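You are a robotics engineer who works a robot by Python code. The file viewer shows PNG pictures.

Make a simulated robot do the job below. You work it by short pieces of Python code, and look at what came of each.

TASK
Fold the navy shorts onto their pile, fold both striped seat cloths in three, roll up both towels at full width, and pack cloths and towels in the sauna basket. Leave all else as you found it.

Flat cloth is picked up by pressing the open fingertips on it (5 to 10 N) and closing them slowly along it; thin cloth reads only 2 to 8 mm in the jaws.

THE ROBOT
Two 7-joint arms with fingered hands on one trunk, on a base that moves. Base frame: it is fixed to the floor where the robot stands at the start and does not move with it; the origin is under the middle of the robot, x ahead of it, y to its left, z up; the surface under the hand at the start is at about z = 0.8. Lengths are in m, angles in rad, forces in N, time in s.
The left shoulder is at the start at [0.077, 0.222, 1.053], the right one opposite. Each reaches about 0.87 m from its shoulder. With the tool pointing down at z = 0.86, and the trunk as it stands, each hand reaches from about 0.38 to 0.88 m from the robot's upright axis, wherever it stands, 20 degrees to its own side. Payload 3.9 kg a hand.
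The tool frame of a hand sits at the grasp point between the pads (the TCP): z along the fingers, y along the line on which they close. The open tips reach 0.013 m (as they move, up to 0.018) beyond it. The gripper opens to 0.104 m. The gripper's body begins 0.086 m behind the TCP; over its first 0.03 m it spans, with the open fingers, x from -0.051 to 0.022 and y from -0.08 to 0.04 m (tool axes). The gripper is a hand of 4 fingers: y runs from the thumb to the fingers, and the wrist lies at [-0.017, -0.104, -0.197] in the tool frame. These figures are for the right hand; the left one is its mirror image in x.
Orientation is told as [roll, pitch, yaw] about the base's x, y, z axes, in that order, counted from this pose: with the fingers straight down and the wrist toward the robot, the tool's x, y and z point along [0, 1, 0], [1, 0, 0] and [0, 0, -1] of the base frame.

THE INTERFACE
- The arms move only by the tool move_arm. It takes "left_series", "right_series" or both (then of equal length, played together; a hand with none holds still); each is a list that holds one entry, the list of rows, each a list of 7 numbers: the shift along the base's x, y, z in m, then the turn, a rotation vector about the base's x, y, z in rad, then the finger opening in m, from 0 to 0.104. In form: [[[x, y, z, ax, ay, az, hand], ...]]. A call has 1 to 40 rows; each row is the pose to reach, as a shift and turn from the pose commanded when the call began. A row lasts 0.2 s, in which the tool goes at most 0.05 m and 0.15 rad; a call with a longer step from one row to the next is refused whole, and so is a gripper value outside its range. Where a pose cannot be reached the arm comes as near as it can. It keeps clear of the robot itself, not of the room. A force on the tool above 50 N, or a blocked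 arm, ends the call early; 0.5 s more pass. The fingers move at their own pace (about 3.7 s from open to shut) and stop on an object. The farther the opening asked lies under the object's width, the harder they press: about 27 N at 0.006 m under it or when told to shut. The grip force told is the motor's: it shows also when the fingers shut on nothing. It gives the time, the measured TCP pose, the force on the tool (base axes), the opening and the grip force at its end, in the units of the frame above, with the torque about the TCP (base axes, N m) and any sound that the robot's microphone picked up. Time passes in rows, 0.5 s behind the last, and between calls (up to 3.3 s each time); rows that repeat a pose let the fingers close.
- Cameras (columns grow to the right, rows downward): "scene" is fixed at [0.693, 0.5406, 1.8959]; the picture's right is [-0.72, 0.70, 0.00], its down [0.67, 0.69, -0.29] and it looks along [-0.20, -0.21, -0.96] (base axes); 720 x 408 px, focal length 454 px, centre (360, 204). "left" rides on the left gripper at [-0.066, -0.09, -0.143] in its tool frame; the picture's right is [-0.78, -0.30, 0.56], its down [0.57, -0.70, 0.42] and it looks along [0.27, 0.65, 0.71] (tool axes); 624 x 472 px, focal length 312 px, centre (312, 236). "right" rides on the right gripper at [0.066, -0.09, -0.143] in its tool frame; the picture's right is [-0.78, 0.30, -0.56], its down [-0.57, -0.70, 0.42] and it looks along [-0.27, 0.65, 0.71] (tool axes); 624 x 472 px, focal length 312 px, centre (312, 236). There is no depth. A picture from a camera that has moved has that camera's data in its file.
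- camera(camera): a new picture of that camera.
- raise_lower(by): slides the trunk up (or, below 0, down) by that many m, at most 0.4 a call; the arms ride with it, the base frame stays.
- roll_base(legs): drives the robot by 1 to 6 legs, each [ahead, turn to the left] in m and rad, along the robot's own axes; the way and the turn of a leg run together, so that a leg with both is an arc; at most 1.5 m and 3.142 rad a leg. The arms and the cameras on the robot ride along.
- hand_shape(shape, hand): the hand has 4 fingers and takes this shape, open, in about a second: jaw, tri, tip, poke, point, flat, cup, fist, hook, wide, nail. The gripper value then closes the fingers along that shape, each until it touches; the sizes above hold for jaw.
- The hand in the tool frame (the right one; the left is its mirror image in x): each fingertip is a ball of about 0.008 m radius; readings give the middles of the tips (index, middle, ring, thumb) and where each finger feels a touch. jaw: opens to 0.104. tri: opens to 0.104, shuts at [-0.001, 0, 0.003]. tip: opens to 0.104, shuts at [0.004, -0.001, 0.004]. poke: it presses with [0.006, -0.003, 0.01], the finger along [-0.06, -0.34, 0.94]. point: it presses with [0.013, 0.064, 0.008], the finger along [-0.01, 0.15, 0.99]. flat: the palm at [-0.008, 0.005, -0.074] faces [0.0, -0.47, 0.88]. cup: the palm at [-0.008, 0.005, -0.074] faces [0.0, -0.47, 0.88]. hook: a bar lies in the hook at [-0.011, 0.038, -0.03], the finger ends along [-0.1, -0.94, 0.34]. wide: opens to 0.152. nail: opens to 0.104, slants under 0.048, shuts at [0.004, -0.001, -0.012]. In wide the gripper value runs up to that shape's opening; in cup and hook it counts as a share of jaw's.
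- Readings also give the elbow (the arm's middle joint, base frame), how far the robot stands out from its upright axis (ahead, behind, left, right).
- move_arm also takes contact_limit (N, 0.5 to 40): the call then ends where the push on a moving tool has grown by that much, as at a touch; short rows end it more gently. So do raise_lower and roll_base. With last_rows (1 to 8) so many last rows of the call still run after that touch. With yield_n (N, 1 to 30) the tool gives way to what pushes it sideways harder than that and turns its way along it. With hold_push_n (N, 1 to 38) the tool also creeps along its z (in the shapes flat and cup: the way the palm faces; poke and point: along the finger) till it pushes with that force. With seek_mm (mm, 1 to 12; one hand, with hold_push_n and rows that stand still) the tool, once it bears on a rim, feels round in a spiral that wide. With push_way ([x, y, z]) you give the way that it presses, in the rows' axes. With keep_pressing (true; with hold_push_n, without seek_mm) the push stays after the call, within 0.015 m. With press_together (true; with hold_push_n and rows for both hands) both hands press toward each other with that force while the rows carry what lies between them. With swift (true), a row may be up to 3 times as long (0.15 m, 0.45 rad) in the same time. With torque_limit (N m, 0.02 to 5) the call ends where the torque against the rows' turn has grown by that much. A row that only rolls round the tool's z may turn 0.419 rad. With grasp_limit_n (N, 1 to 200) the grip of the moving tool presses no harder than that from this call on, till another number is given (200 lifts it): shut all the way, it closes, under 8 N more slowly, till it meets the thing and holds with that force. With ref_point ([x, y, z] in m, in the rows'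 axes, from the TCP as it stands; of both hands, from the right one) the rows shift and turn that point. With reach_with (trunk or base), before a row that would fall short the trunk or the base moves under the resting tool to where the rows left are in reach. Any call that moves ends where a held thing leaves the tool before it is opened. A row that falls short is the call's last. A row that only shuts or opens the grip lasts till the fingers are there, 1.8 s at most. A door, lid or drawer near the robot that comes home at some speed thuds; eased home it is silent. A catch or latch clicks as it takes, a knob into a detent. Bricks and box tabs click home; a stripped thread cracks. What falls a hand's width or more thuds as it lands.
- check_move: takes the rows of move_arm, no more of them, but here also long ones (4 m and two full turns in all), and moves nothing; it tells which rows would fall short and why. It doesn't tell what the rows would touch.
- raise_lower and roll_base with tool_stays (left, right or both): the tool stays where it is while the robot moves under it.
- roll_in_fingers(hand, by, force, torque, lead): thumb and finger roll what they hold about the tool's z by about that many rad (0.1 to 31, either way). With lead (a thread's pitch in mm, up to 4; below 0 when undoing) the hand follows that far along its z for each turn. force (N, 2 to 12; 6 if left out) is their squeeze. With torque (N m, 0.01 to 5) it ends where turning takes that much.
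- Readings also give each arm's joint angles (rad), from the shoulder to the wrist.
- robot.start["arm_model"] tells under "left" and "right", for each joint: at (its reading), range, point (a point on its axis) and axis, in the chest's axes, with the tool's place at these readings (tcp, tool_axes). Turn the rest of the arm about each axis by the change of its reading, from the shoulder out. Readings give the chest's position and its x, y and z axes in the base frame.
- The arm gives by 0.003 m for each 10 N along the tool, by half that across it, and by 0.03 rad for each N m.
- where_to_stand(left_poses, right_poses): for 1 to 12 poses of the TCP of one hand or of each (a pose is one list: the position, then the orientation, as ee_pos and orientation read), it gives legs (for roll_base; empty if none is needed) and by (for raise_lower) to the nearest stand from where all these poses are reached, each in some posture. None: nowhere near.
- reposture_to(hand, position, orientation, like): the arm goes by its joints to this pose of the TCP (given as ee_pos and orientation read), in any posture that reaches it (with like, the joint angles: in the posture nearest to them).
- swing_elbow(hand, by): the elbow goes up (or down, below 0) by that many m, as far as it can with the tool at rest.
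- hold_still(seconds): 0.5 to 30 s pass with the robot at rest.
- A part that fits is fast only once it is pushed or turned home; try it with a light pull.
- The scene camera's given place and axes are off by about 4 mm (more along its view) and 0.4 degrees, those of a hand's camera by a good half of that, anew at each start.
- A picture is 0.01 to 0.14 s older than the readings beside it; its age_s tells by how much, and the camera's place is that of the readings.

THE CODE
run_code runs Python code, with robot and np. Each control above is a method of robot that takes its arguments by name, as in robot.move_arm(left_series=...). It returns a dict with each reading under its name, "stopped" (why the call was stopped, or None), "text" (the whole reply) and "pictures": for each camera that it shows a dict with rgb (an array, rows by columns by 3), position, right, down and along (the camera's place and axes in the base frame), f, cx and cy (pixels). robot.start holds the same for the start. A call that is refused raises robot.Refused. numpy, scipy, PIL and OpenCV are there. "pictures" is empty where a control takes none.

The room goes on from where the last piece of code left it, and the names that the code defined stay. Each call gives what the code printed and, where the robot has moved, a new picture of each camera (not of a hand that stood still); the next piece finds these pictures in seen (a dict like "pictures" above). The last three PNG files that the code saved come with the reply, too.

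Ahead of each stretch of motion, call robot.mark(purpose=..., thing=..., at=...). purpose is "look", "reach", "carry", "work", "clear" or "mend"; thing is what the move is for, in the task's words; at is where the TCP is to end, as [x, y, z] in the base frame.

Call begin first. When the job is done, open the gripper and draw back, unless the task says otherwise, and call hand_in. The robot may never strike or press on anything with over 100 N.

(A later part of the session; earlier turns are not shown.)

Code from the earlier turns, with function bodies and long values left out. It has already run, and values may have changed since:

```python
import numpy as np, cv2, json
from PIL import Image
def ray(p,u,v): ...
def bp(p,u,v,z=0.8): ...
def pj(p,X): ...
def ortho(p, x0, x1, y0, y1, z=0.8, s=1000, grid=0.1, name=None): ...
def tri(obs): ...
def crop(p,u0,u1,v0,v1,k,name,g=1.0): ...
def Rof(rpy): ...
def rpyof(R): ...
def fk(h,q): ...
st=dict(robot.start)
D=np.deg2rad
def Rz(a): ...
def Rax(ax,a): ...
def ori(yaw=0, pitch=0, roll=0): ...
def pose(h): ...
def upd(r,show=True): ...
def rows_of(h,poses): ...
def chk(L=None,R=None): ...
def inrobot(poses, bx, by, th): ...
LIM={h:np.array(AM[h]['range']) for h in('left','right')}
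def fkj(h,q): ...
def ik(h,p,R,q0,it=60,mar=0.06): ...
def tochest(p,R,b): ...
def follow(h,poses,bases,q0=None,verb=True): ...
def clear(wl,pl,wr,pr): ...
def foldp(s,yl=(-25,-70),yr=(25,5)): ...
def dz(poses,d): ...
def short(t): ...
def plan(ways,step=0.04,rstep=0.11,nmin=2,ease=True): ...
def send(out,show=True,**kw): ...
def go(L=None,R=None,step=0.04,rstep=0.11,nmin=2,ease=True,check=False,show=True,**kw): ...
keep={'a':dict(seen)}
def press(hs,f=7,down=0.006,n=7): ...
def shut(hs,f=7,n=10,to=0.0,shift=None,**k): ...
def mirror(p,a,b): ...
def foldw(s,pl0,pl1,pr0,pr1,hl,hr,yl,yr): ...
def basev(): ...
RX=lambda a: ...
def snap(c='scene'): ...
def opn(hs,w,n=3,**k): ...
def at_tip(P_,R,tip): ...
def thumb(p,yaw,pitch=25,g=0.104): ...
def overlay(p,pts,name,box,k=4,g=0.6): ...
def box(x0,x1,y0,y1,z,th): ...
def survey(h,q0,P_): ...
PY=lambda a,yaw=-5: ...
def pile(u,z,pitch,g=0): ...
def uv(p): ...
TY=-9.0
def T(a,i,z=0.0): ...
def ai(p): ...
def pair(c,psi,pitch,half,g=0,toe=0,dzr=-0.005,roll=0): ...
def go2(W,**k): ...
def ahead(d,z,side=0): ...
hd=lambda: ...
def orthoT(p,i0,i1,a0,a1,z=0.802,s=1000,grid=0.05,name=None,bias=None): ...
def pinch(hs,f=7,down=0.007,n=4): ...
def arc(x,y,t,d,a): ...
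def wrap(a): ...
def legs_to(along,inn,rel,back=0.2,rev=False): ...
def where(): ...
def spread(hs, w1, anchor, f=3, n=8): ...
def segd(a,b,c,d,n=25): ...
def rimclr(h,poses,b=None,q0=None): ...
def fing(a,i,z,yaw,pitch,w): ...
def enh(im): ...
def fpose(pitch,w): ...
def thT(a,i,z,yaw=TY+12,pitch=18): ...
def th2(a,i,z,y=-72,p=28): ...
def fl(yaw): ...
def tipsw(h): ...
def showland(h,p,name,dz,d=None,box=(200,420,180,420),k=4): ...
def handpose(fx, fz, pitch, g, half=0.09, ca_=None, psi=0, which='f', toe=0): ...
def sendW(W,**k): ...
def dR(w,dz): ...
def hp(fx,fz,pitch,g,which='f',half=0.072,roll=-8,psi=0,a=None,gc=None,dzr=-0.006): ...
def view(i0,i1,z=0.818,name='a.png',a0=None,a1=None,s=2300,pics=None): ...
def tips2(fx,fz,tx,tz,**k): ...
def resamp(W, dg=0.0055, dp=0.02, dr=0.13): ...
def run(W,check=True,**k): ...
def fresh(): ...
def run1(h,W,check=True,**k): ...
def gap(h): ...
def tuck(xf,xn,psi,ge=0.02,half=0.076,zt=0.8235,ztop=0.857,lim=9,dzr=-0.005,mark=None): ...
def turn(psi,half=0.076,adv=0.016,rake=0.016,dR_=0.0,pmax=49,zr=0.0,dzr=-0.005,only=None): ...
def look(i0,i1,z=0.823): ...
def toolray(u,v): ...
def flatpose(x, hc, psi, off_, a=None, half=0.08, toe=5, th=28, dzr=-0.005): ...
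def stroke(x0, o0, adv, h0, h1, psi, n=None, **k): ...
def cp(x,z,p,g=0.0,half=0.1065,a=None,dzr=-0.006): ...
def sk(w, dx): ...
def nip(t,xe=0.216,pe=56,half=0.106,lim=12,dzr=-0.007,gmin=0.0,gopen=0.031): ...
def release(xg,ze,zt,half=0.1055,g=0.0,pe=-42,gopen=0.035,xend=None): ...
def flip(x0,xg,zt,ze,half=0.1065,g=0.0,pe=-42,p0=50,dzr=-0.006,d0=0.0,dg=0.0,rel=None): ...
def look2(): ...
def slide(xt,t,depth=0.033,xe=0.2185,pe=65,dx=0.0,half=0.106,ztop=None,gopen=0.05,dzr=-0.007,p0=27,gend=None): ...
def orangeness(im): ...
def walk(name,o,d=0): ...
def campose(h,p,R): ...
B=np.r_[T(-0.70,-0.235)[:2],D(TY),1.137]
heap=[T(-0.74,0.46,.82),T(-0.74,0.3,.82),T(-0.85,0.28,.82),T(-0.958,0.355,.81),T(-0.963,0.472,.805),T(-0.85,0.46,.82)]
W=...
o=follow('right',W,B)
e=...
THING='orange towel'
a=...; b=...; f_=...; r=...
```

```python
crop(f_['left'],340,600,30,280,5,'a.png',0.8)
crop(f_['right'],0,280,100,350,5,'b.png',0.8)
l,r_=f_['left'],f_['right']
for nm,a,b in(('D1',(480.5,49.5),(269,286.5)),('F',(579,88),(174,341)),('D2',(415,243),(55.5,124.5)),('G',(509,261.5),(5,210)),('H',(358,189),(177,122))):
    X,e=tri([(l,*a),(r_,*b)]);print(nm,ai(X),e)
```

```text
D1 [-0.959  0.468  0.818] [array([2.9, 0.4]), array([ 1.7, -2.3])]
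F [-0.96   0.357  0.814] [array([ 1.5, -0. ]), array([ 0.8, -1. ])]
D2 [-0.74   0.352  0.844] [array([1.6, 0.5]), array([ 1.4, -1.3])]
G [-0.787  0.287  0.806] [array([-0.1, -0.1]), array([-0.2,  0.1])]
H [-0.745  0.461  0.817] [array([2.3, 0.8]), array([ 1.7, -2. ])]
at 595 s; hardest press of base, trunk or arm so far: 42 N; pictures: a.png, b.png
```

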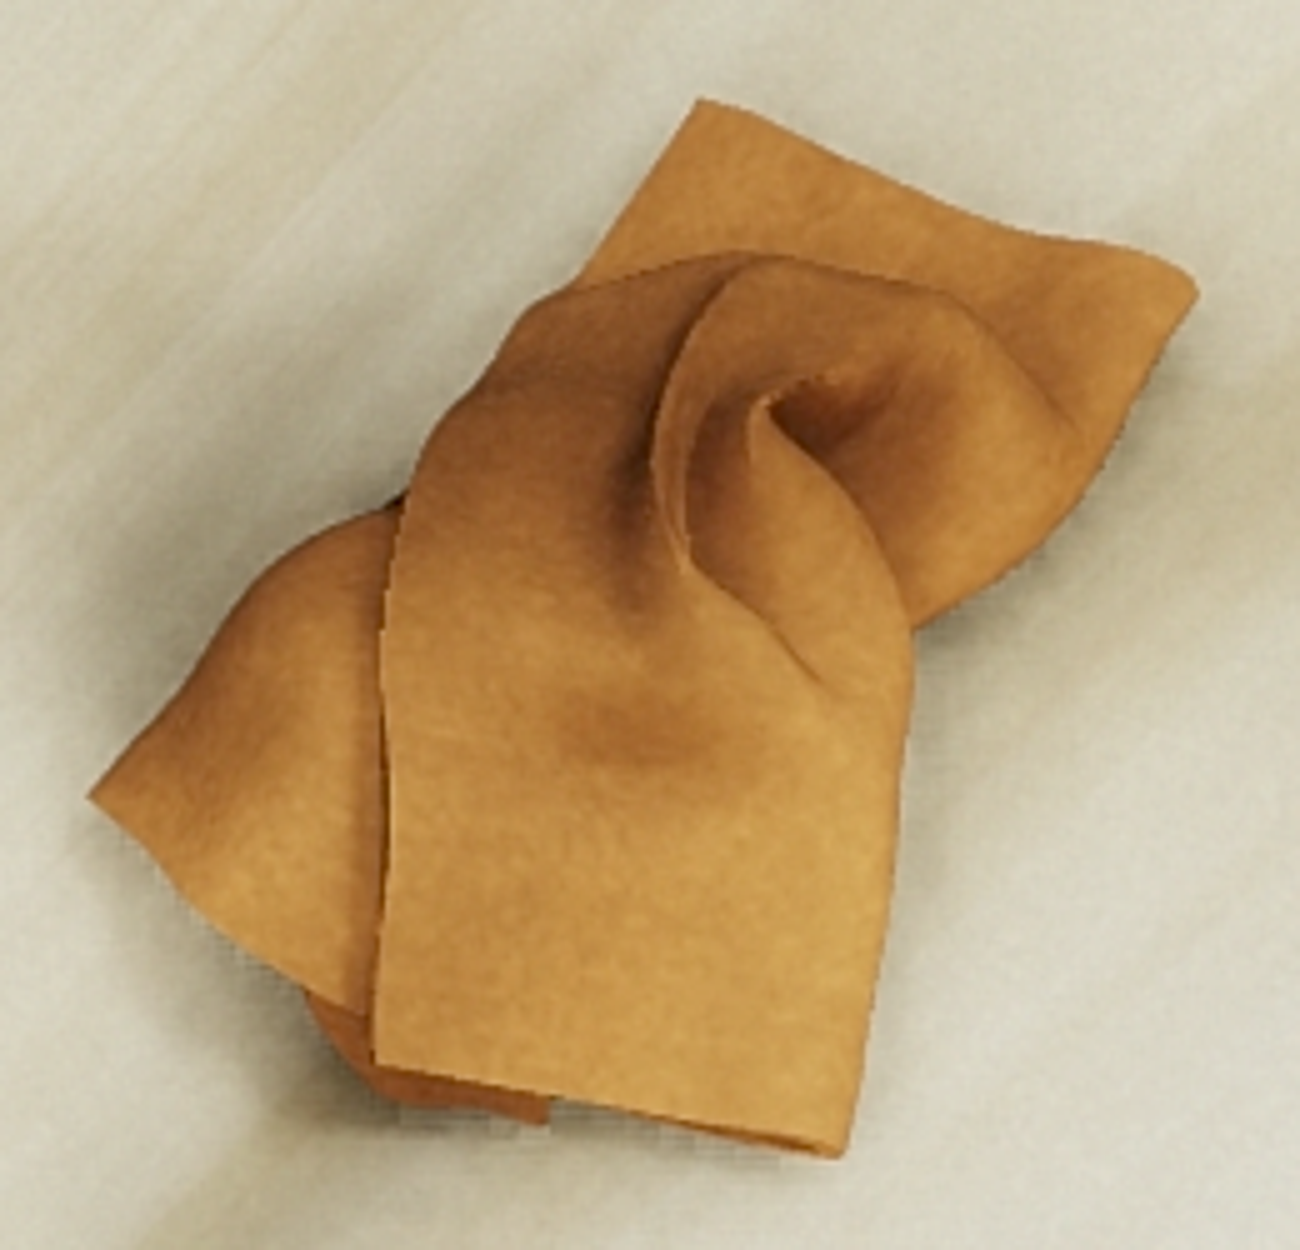

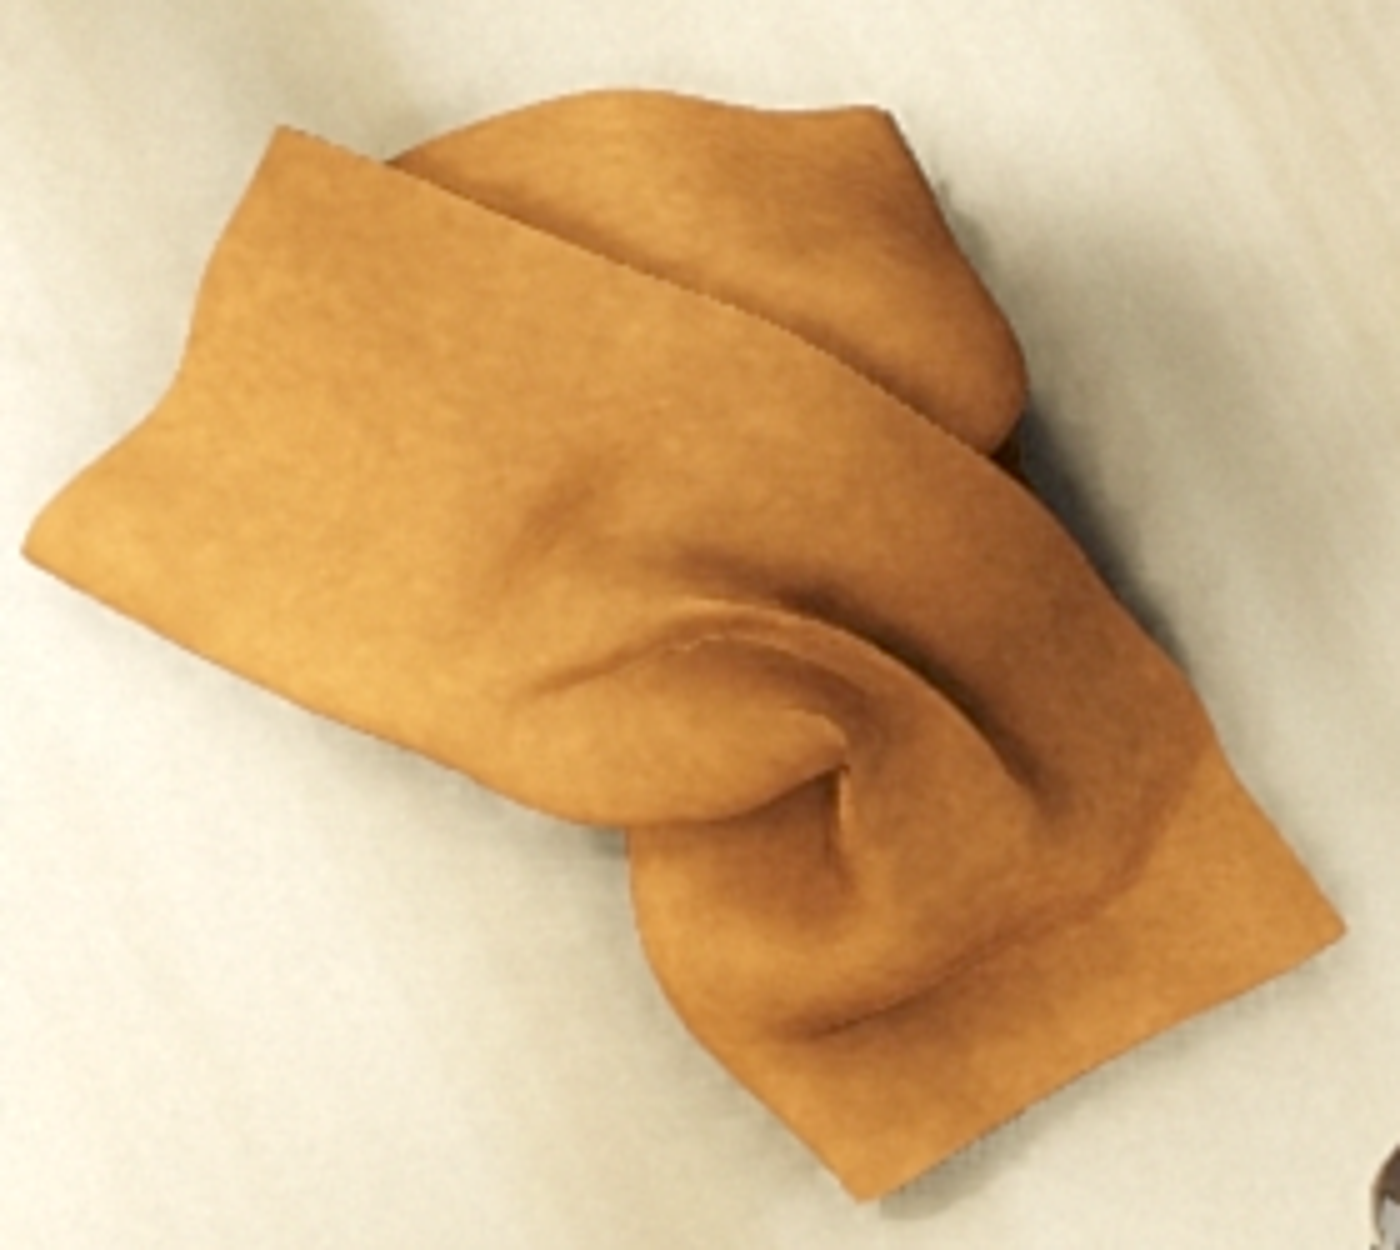

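```python
fL,lL=fl(-54)
D2=np.array([-0.74,0.352])
cL=D2-0.02*lL   # 2 cm from the hem
pL=cL-0.06*fL
WL=[(T(*(cL-0.085*fL),0.93),ori(TY-38,18),0.05),(T(*pL,0.872),ori(TY-54,38),0.05)]
WR=[(T(-0.945,0.43,0.93),ori(TY+16,-6),0.034),(T(-0.939,0.438,0.865),ori(TY+6,0),0.034)]
o=follow('left',WL,basev());print([ (ai(w[3]),ai(w[5])) for q,e,w in o])
robot.mark(purpose='reach',thing=THING,at=WL[-1][0].tolist())
r=go(L=WL,R=WR,check=True)
f_=fresh();keep['o2']=f_;where()
crop(f_['left'],200,560,170,472,4,'a.png',0.8)
showland('right',f_['right'],'b.png',0.806,box=(140,400,180,440))
```

```text
l [ 0.176 -0.719  0.93 ] err 0.000 [ 0.82  1.17 -1.11  2.38  0.42 -0.84  1.03] elb [-0.01 -0.25  1.08] wr [ 0.08 -0.59  1.08]
l [ 0.187 -0.742  0.872] err 0.000 [ 0.44  1.01 -1.01  2.06 -0.04 -0.14  0.97] elb [-0.06 -0.25  0.99] wr [ 0.11 -0.55  0.96]
[(array([-0.252,  0.028,  1.077]), array([-0.571,  0.17 ,  1.085])), (array([-0.26 , -0.023,  0.993]), array([-0.529,  0.195,  0.963]))]
t 598.0 stopped: None base [-0.3265, -0.6626, -0.161] chest z 1.1358
  left [0.1876, -0.7422, 0.872] [ -0. -38. -63.] F [-1.1, -0.8, -1.1] w 0.0502 g 0.1
  right [0.2859, -0.9962, 0.8652] [ 0.  0. -3.] F [0.6, 0.9, -0.1] w 0.0349 g 0.1
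base [-0.706 -0.219] rel -0.2 chest 1.1358 elbows [-0.261 -0.024  0.991] [-1.156  0.041  1.089]
right [-0.928  0.461  0.861]
right [-0.948  0.464  0.861]
right [-0.968  0.466  0.865]
right [-0.942  0.411  0.863]
at 598 s; hardest press of base, trunk or arm so far: 42 N; pictures: scene, right, left, a.png, b.png
```

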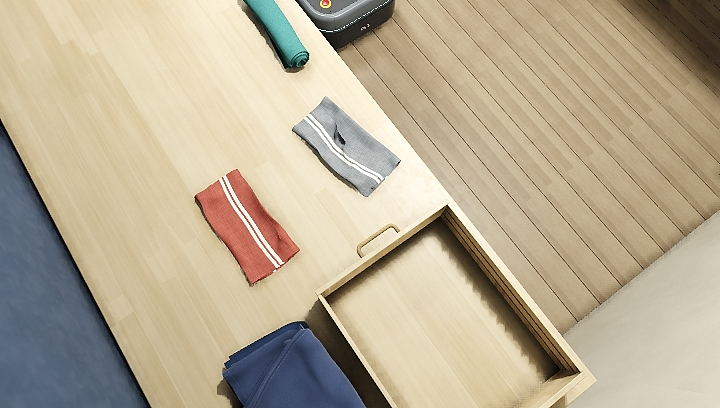

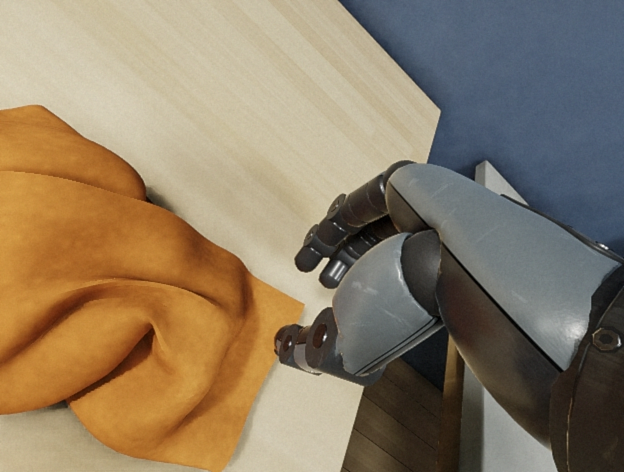

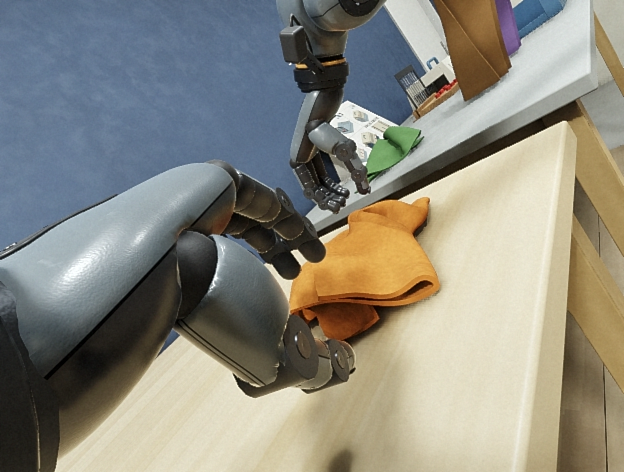

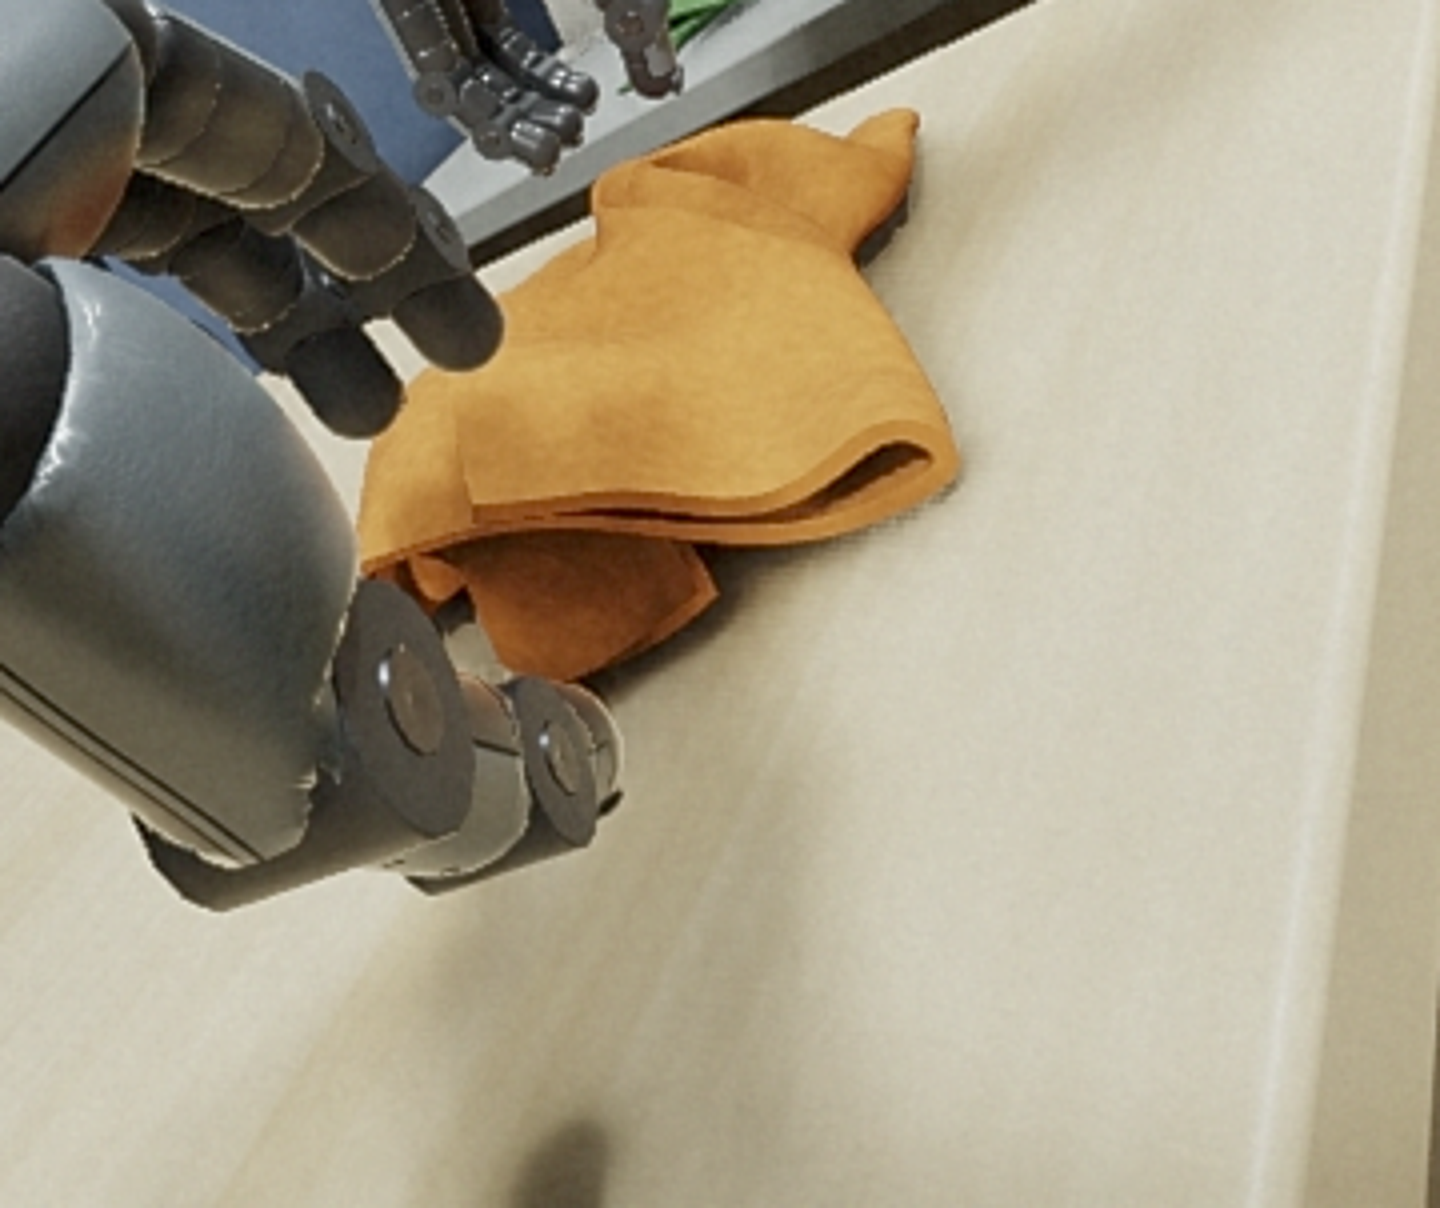

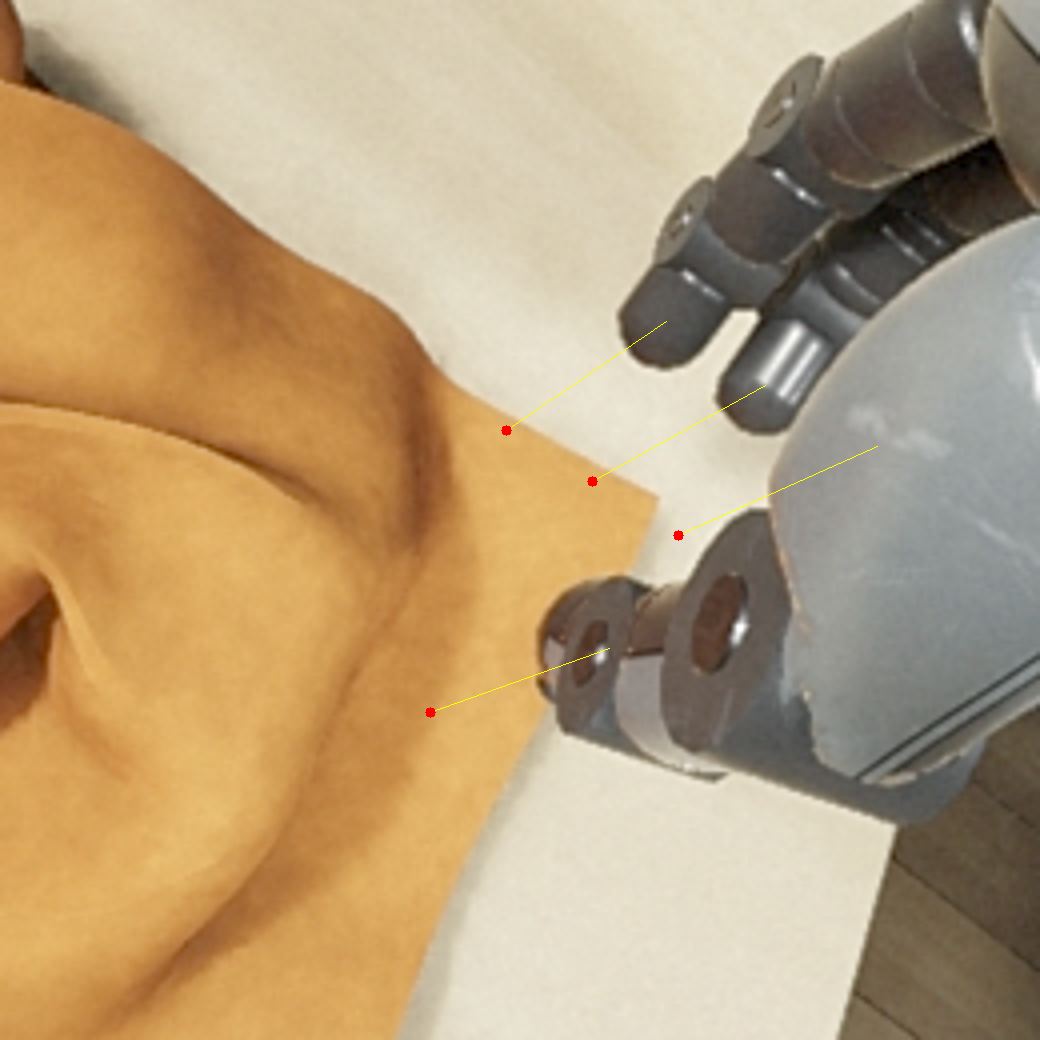

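```python
robot.mark(purpose='reach',thing=THING,at=T(-0.940,0.430,0.812).tolist())
r=go(R=[(T(-0.940,0.430,0.824),ori(TY+6,0),0.033)],grasp_limit_n=200,step=0.025)
ok=pinch(['right']);print(ok,gap('right'))
f_=fresh();crop(f_['right'],140,400,180,440,4,'a.png',0.8)
# plan the lift
WR=[(T(-0.925,0.425,0.93),ori(TY+14,4),0),(T(-0.86,0.39,1.13),ori(TY+45,15),0),(T(-0.80,0.35,1.33),ori(TY+88,28),0)]
o=follow('right',WR,basev());print([ (ai(w[3]),ai(w[5])) for q,e,w in o])
def shake(yaw,pitch=90,roll=90):  # left hand, index side up
    return ori(TY+yaw,pitch)@Rax([0,0,1],-D(roll))
R=shake(-70);print(R.round(2))
WL=[(T(-0.66,0.30,0.96),shake(-60,55,30),0.06),(T(-0.64,0.30,1.06),shake(-70,80,80),0.07),(T(-0.78,0.35,1.08),shake(-80,80,90),0.07)]
o=follow('left',WL,basev());print([ (ai(w[3]),ai(w[5])) for q,e,w in o])
```

```text
t 598.9 stopped: None base [-0.3265, -0.6626, -0.161] chest z 1.1358
  left [0.1872, -0.7422, 0.8718] [ -0. -38. -63.] F [-1.3, -0.6, -0.8] w 0.0502 g 0.1
  right [0.2778, -0.9959, 0.8242] [ 0.  0. -3.] F [0.8, 0.9, -0.2] w 0.0349 g 0.0
t 600.6 stopped: None base [-0.3265, -0.6626, -0.161] chest z 1.1358
  left [0.187, -0.7418, 0.8719] [ -0. -38. -63.] F [-1.2, -0.8, -0.8] w 0.0502 g 0.0
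  right [0.2796, -0.996, 0.8118] [ 0. -0. -3.] F [2.1, 0.7, 6.5] w 0.0275 g 2.2
t 602.3 stopped: None base [-0.3265, -0.6626, -0.161] chest z 1.1359
  left [0.1863, -0.7407, 0.8727] [ -0. -38. -63.] F [-1.1, -1.0, -0.8] w 0.0502 g 0.0
  right [0.2796, -0.9958, 0.8121] [ 0. -1. -3.] F [0.7, -0.4, 8.4] w 0.0067 g 26.7
True -0.0002500000000000002
r [ 0.276 -0.98   0.93 ] err 0.000 [ 0.94  1.26 -0.99  1.93  0.98 -0.94  0.77] elb [-0.16 -1.16  1.12] wr [ 0.16 -1.01  1.12]
r [ 0.251 -0.911  1.13 ] err 0.000 [ 1.18  1.38 -0.74  1.95  1.7  -0.96  0.11] elb [-0.16 -1.16  1.18] wr [ 0.14 -1.01  1.29]
r [ 0.221 -0.845  1.33 ] err 0.000 [ 1.58  0.97 -0.51  1.23  2.28 -1.52 -0.56] elb [-0.06 -1.08  1.23] wr [ 0.2  -1.03  1.45]
[(array([-1.169,  0.024,  1.117]), array([-0.97 ,  0.315,  1.119])), (array([-1.171,  0.019,  1.184]), array([-0.98 ,  0.295,  1.293])), (array([-1.078,  0.104,  1.232]), array([-0.985,  0.36 ,  1.454]))]
[[ 0.    0.98  0.19]
 [ 0.    0.19 -0.98]
 [-1.    0.   -0.  ]]
l [ 0.193 -0.699  0.96 ] err 0.000 [ 0.05  0.85 -0.57  2.24  0.02 -0.2   1.12] elb [-0.15 -0.26  0.93] wr [ 0.08 -0.51  0.99]
l [ 0.197 -0.679  1.06 ] err 0.000 [-0.01  0.58 -0.35  2.44  0.28 -0.6   1.63] elb [-0.17 -0.31  0.89] wr [ 0.06 -0.5   1.06]
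l [ 0.224 -0.825  1.08 ] err 0.000 [ 0.43  0.34 -0.56  2.15  0.29 -0.82  1.76] elb [-0.06 -0.41  0.89] wr [ 0.12 -0.63  1.1 ]
[(array([-0.277, -0.11 ,  0.934]), array([-0.49 ,  0.159,  0.992])), (array([-0.332, -0.124,  0.889]), array([-0.487,  0.138,  1.06 ])), (array([-0.413,  0.003,  0.895]), array([-0.605,  0.213,  1.098]))]
at 602 s; hardest press of base, trunk or arm so far: 42 N; pictures: scene, right, a.png
```

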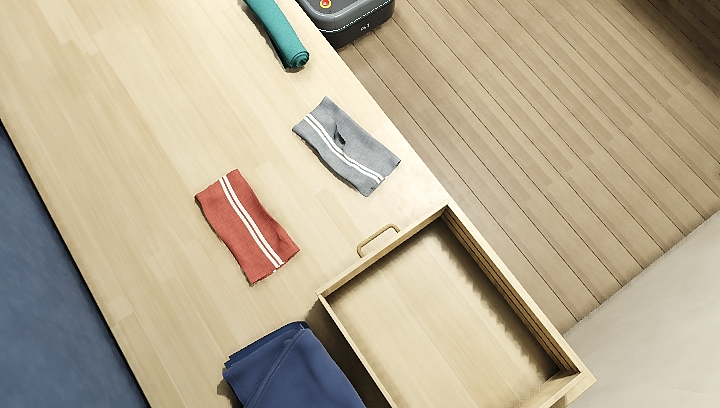

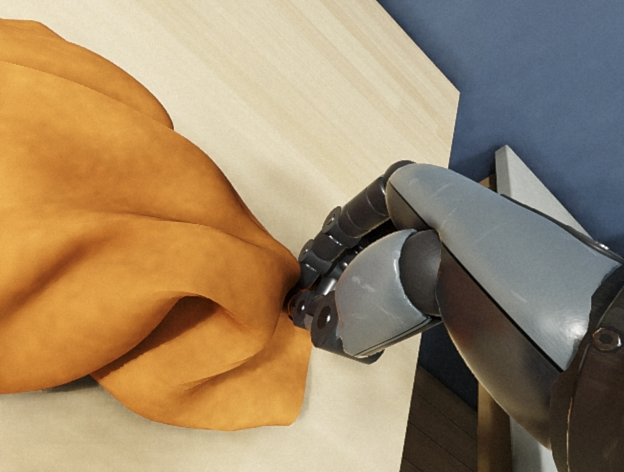

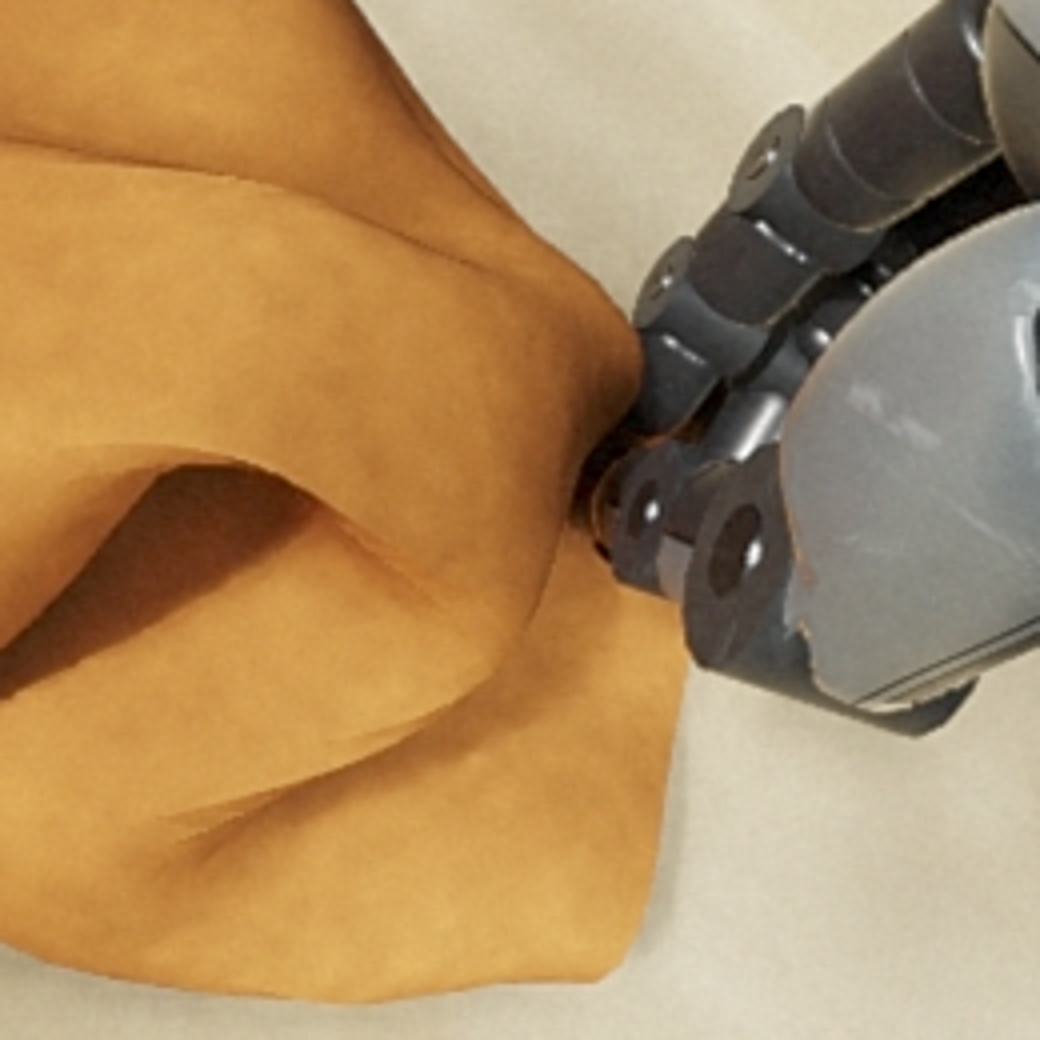

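```python
WR=[(T(-0.928,0.425,0.93),ori(TY+14,4),0),(T(-0.87,0.40,1.13),ori(TY+42,15),0),(T(-0.82,0.37,1.335),ori(TY+78,26),0)]
WL=[(T(-0.66,0.29,0.93),shake(-56,48,15),0.055),(T(-0.635,0.28,1.0),shake(-62,65,50),0.06),(T(-0.63,0.28,1.06),shake(-68,78,80),0.065)]
robot.mark(purpose='carry',thing=THING,at=WR[-1][0].tolist())
r=go(L=WL,R=WR,check=True,step=0.035)
f_=fresh();keep['o3']=f_;where()
```

```text
t 606.4 stopped: None base [-0.3265, -0.6626, -0.161] chest z 1.1366
  left [0.1798, -0.6673, 1.059] [-78. -10.  11.] F [-1.5, -1.0, -1.5] w 0.0632 g 0.1
  right [0.2362, -0.8672, 1.3299] [ -1. -25.  69.] F [0.9, 0.8, -1.3] w 0.0 g 26.2
base [-0.706 -0.219] rel -0.2 chest 1.1366 elbows [-0.295 -0.138  0.916] [-1.091  0.1    1.228]
at 607 s; hardest press of base, trunk or arm so far: 42 N; pictures: scene, right, left
```

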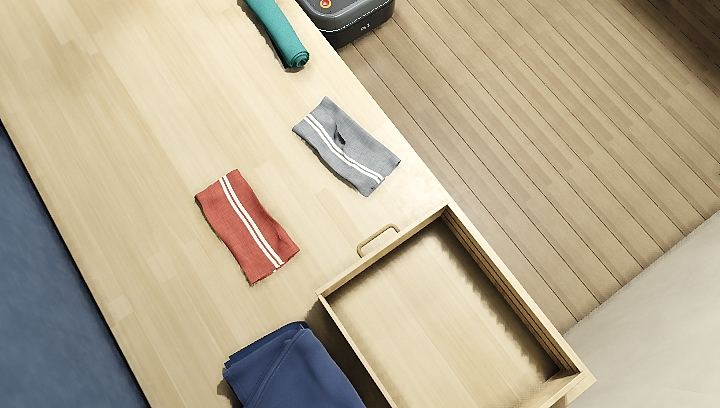

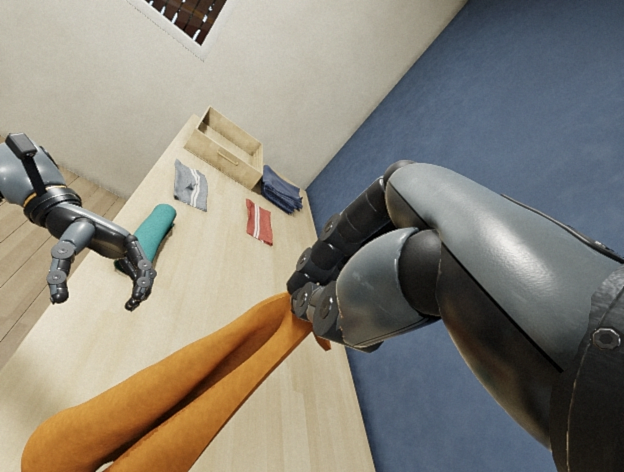

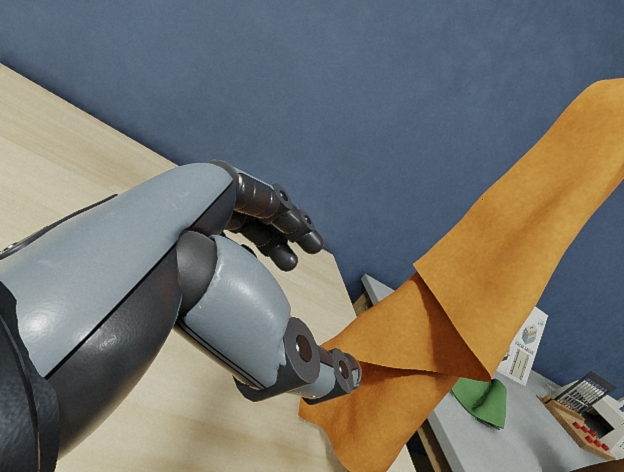

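```python
def upright(p,target,fov=0.5,size=(900,1200),name=None,gam=0.8):
    o=np.array(p['position']);a=np.array(target)-o;a/=np.linalg.norm(a)
    rt=np.cross(a,[0,0,1]);rt/=np.linalg.norm(rt);dn=np.cross(a,rt)
    W,H=size;f=H/2/fov;u,v=np.meshgrid(np.arange(W)-W/2,np.arange(H)-H/2)
    X=o+a+rt*u[...,None]/f+dn*v[...,None]/f
    uv=pj(p,X).astype(np.float32);im=cv2.remap(np.ascontiguousarray(p['rgb']),uv[...,0],uv[...,1],cv2.INTER_CUBIC)
    im=((im/255.)**gam*255).astype(np.uint8)
    if name:Image.fromarray(im).save(name)
    return dict(position=o,along=a,right=rt,down=dn,f=f,cx=W/2,cy=H/2,rgb=im)
U=upright(f_['left'],T(-0.82,0.37,1.08),fov=0.8,name='a.png')
crop(f_['right'],0,360,260,472,4,'b.png',0.8)
l=f_['left'];print(ai(l['position']),ai(f_['right']['position']))
for z in(1.04,1.06,1.08,1.10):
    pass
o,d=ray(l,413,264)
for s in(0.25,0.3,0.33,0.36,0.4):
    X=o+d/np.linalg.norm(d)*s;print(s,ai(X),pj(f_['right'],X).round(0),np.linalg.norm(X-pose('right')[0]).round(3))
o,d=ray(l,489,380)
for s in(0.25,0.3,0.33,0.36,0.4):
    X=o+d/np.linalg.norm(d)*s;print(s,ai(X),pj(f_['right'],X).round(0),np.linalg.norm(X-pose('right')[0]).round(3))
```

```text
[-0.549  0.139  1.139] [-0.946  0.274  1.418]
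0.25 [-0.707  0.329  1.098] [132. 337.] 0.261
0.3 [-0.739  0.367  1.09 ] [155. 378.] 0.254
0.33 [-0.758  0.389  1.085] [169. 403.] 0.254
0.36 [-0.776  0.412  1.08 ] [184. 428.] 0.258
0.4 [-0.802  0.442  1.073] [203. 463.] 0.268
0.25 [-0.759  0.26   1.075] [ 21. 375.] 0.283
0.3 [-0.8    0.284  1.063] [ 19. 439.] 0.281
0.33 [-0.825  0.299  1.055] [ 18. 482.] 0.284
0.36 [-0.851  0.313  1.047] [ 16. 529.] 0.29
0.4 [-0.884  0.333  1.037] [ 14. 600.] 0.302
at 607 s; hardest press of base, trunk or arm so far: 42 N; pictures: a.png, b.png
```

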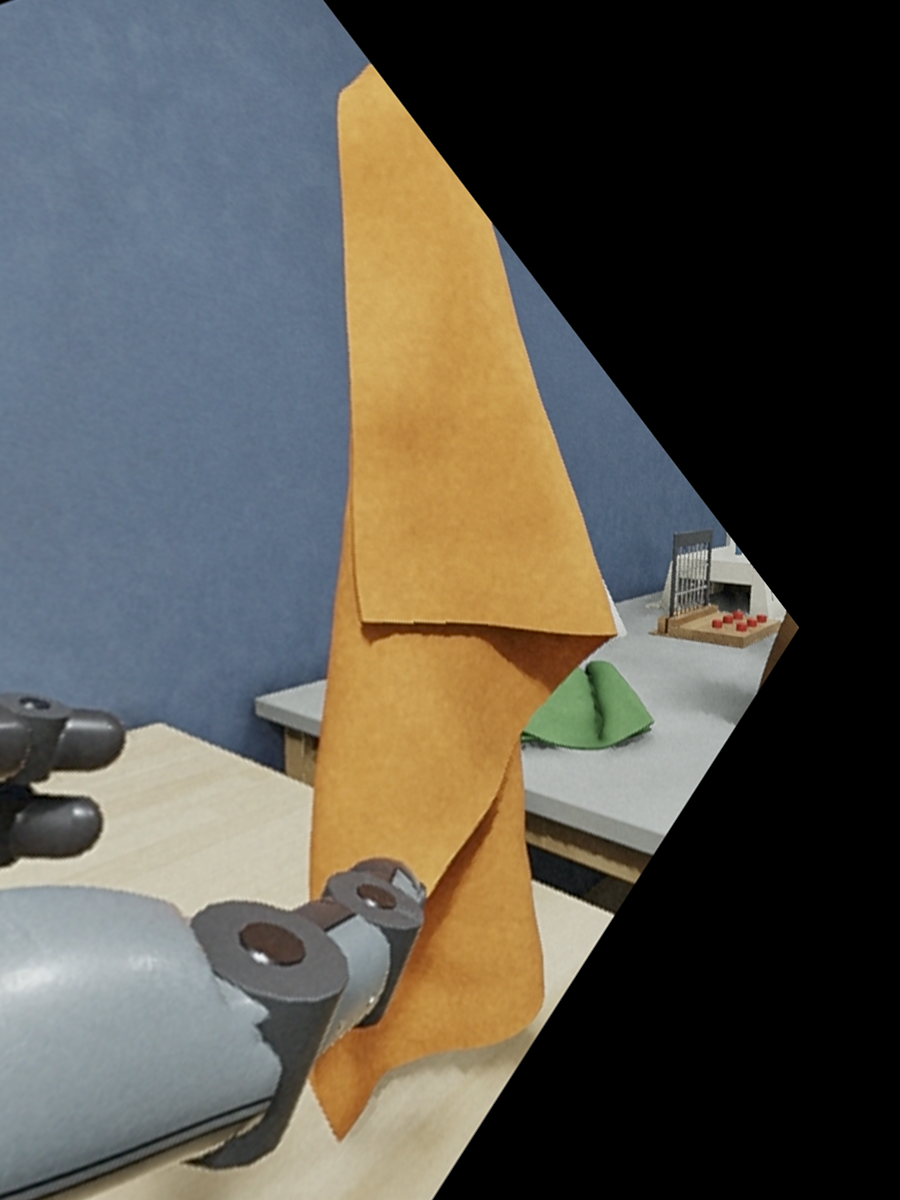

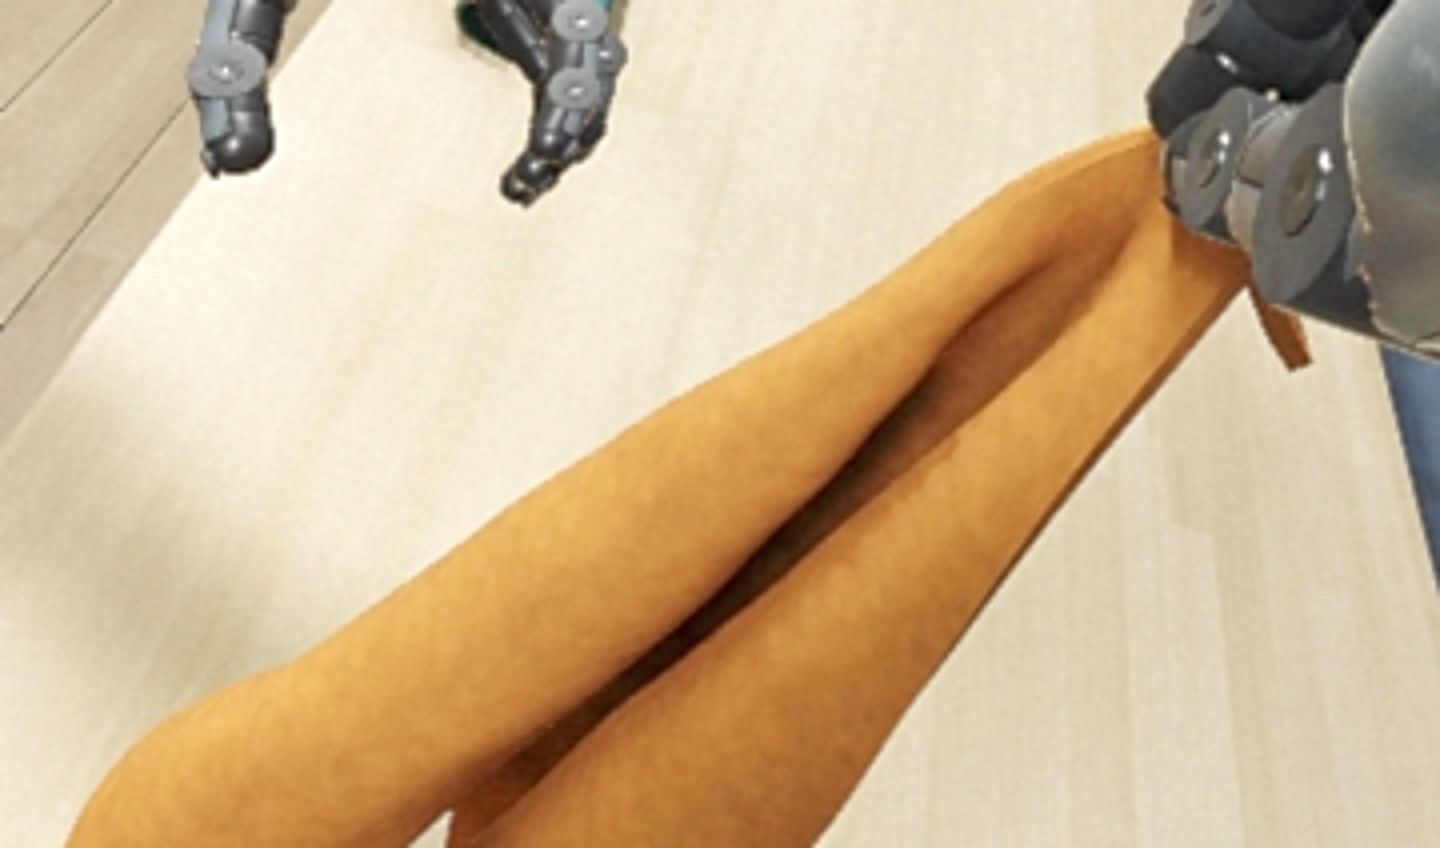

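```python
WR=[(T(-0.80,0.375,1.25),ori(TY+81,26),0),(T(-0.73,0.375,1.185),ori(TY+86,26),0),(T(-0.635,0.37,1.175),ori(TY+90,26),0)]
WL=[(T(-0.59,0.30,1.03),shake(-72,77,82),0.065),(T(-0.54,0.32,0.99),shake(-77,76,84),0.065),(T(-0.48,0.335,0.96),shake(-82,74,85),0.065)]
o=follow('left',WL,basev());print([ (ai(w[3]),ai(w[5])) for q,e,w in o])
o=follow('right',WR,basev());print([ (ai(w[3]),ai(w[5])) for q,e,w in o])
```

```text
l [ 0.204 -0.63   1.03 ] err 0.000 [-0.1   0.94 -0.28  2.4   0.37 -0.36  1.82] elb [-0.18 -0.23  0.96] wr [ 0.07 -0.45  1.04]
l [ 0.232 -0.583  0.99 ] err 0.000 [-0.08  1.25 -0.32  2.24  0.65 -0.04  1.76] elb [-0.17 -0.19  1.03] wr [ 0.12 -0.39  1.01]
l [ 0.256 -0.526  0.96 ] err 0.000 [ 0.18  1.56 -0.7   2.02  0.7   0.36  1.87] elb [-0.13 -0.18  1.12] wr [ 0.16 -0.33  0.99]
[(array([-0.253, -0.145,  0.959]), array([-0.433,  0.143,  1.044])), (array([-0.211, -0.135,  1.034]), array([-0.371,  0.176,  1.011])), (array([-0.196, -0.102,  1.12 ]), array([-0.3  ,  0.206,  0.989]))]
r [ 0.246 -0.849  1.25 ] err 0.000 [ 1.36  1.01 -0.48  1.45  2.15 -1.37 -0.52] elb [-0.07 -1.1   1.18] wr [ 0.21 -1.03  1.38]
r [ 0.257 -0.78   1.185] err 0.000 [ 1.3   0.89 -0.56  1.52  2.1  -1.25 -0.57] elb [-0.05 -1.08  1.15] wr [ 0.23 -0.96  1.32]
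r [ 0.266 -0.685  1.175] err 0.000 [ 1.4   0.69 -0.66  1.44  2.02 -1.18 -0.55] elb [-0.02 -1.03  1.16] wr [ 0.25 -0.87  1.31]
[(array([-1.101,  0.098,  1.183]), array([-0.981,  0.364,  1.381])), (array([-1.079,  0.116,  1.153]), array([-0.911,  0.379,  1.316])), (array([-1.022,  0.144,  1.157]), array([-0.815,  0.387,  1.306]))]
at 607 s; hardest press of base, trunk or arm so far: 42 N; pictures: none, as the robot has not moved
```

```python
robot.mark(purpose='work',thing=THING,at=WR[-1][0].tolist())
r=go(L=WL,R=WR,check=True,step=0.025)
f_=fresh();keep['o4']=f_;where()
U=upright(f_['left'],T(-0.66,0.37,0.98),fov=0.9,size=(1100,1100),name='a.png')
```

```text
t 611.7 stopped: None base [-0.3265, -0.6626, -0.161] chest z 1.1365
  left [0.2562, -0.5267, 0.96] [-74.  -5.  -2.] F [-1.5, -0.9, -1.0] w 0.0634 g 0.0
  right [0.2672, -0.6848, 1.1748] [  0. -26.  81.] F [0.7, 0.7, -0.7] w 0.0 g 27.1
base [-0.706 -0.219] rel -0.2 chest 1.1365 elbows [-0.197 -0.106  1.114] [-1.025  0.147  1.156]
at 613 s; hardest press of base, trunk or arm so far: 42 N; pictures: scene, right, left, a.png
```

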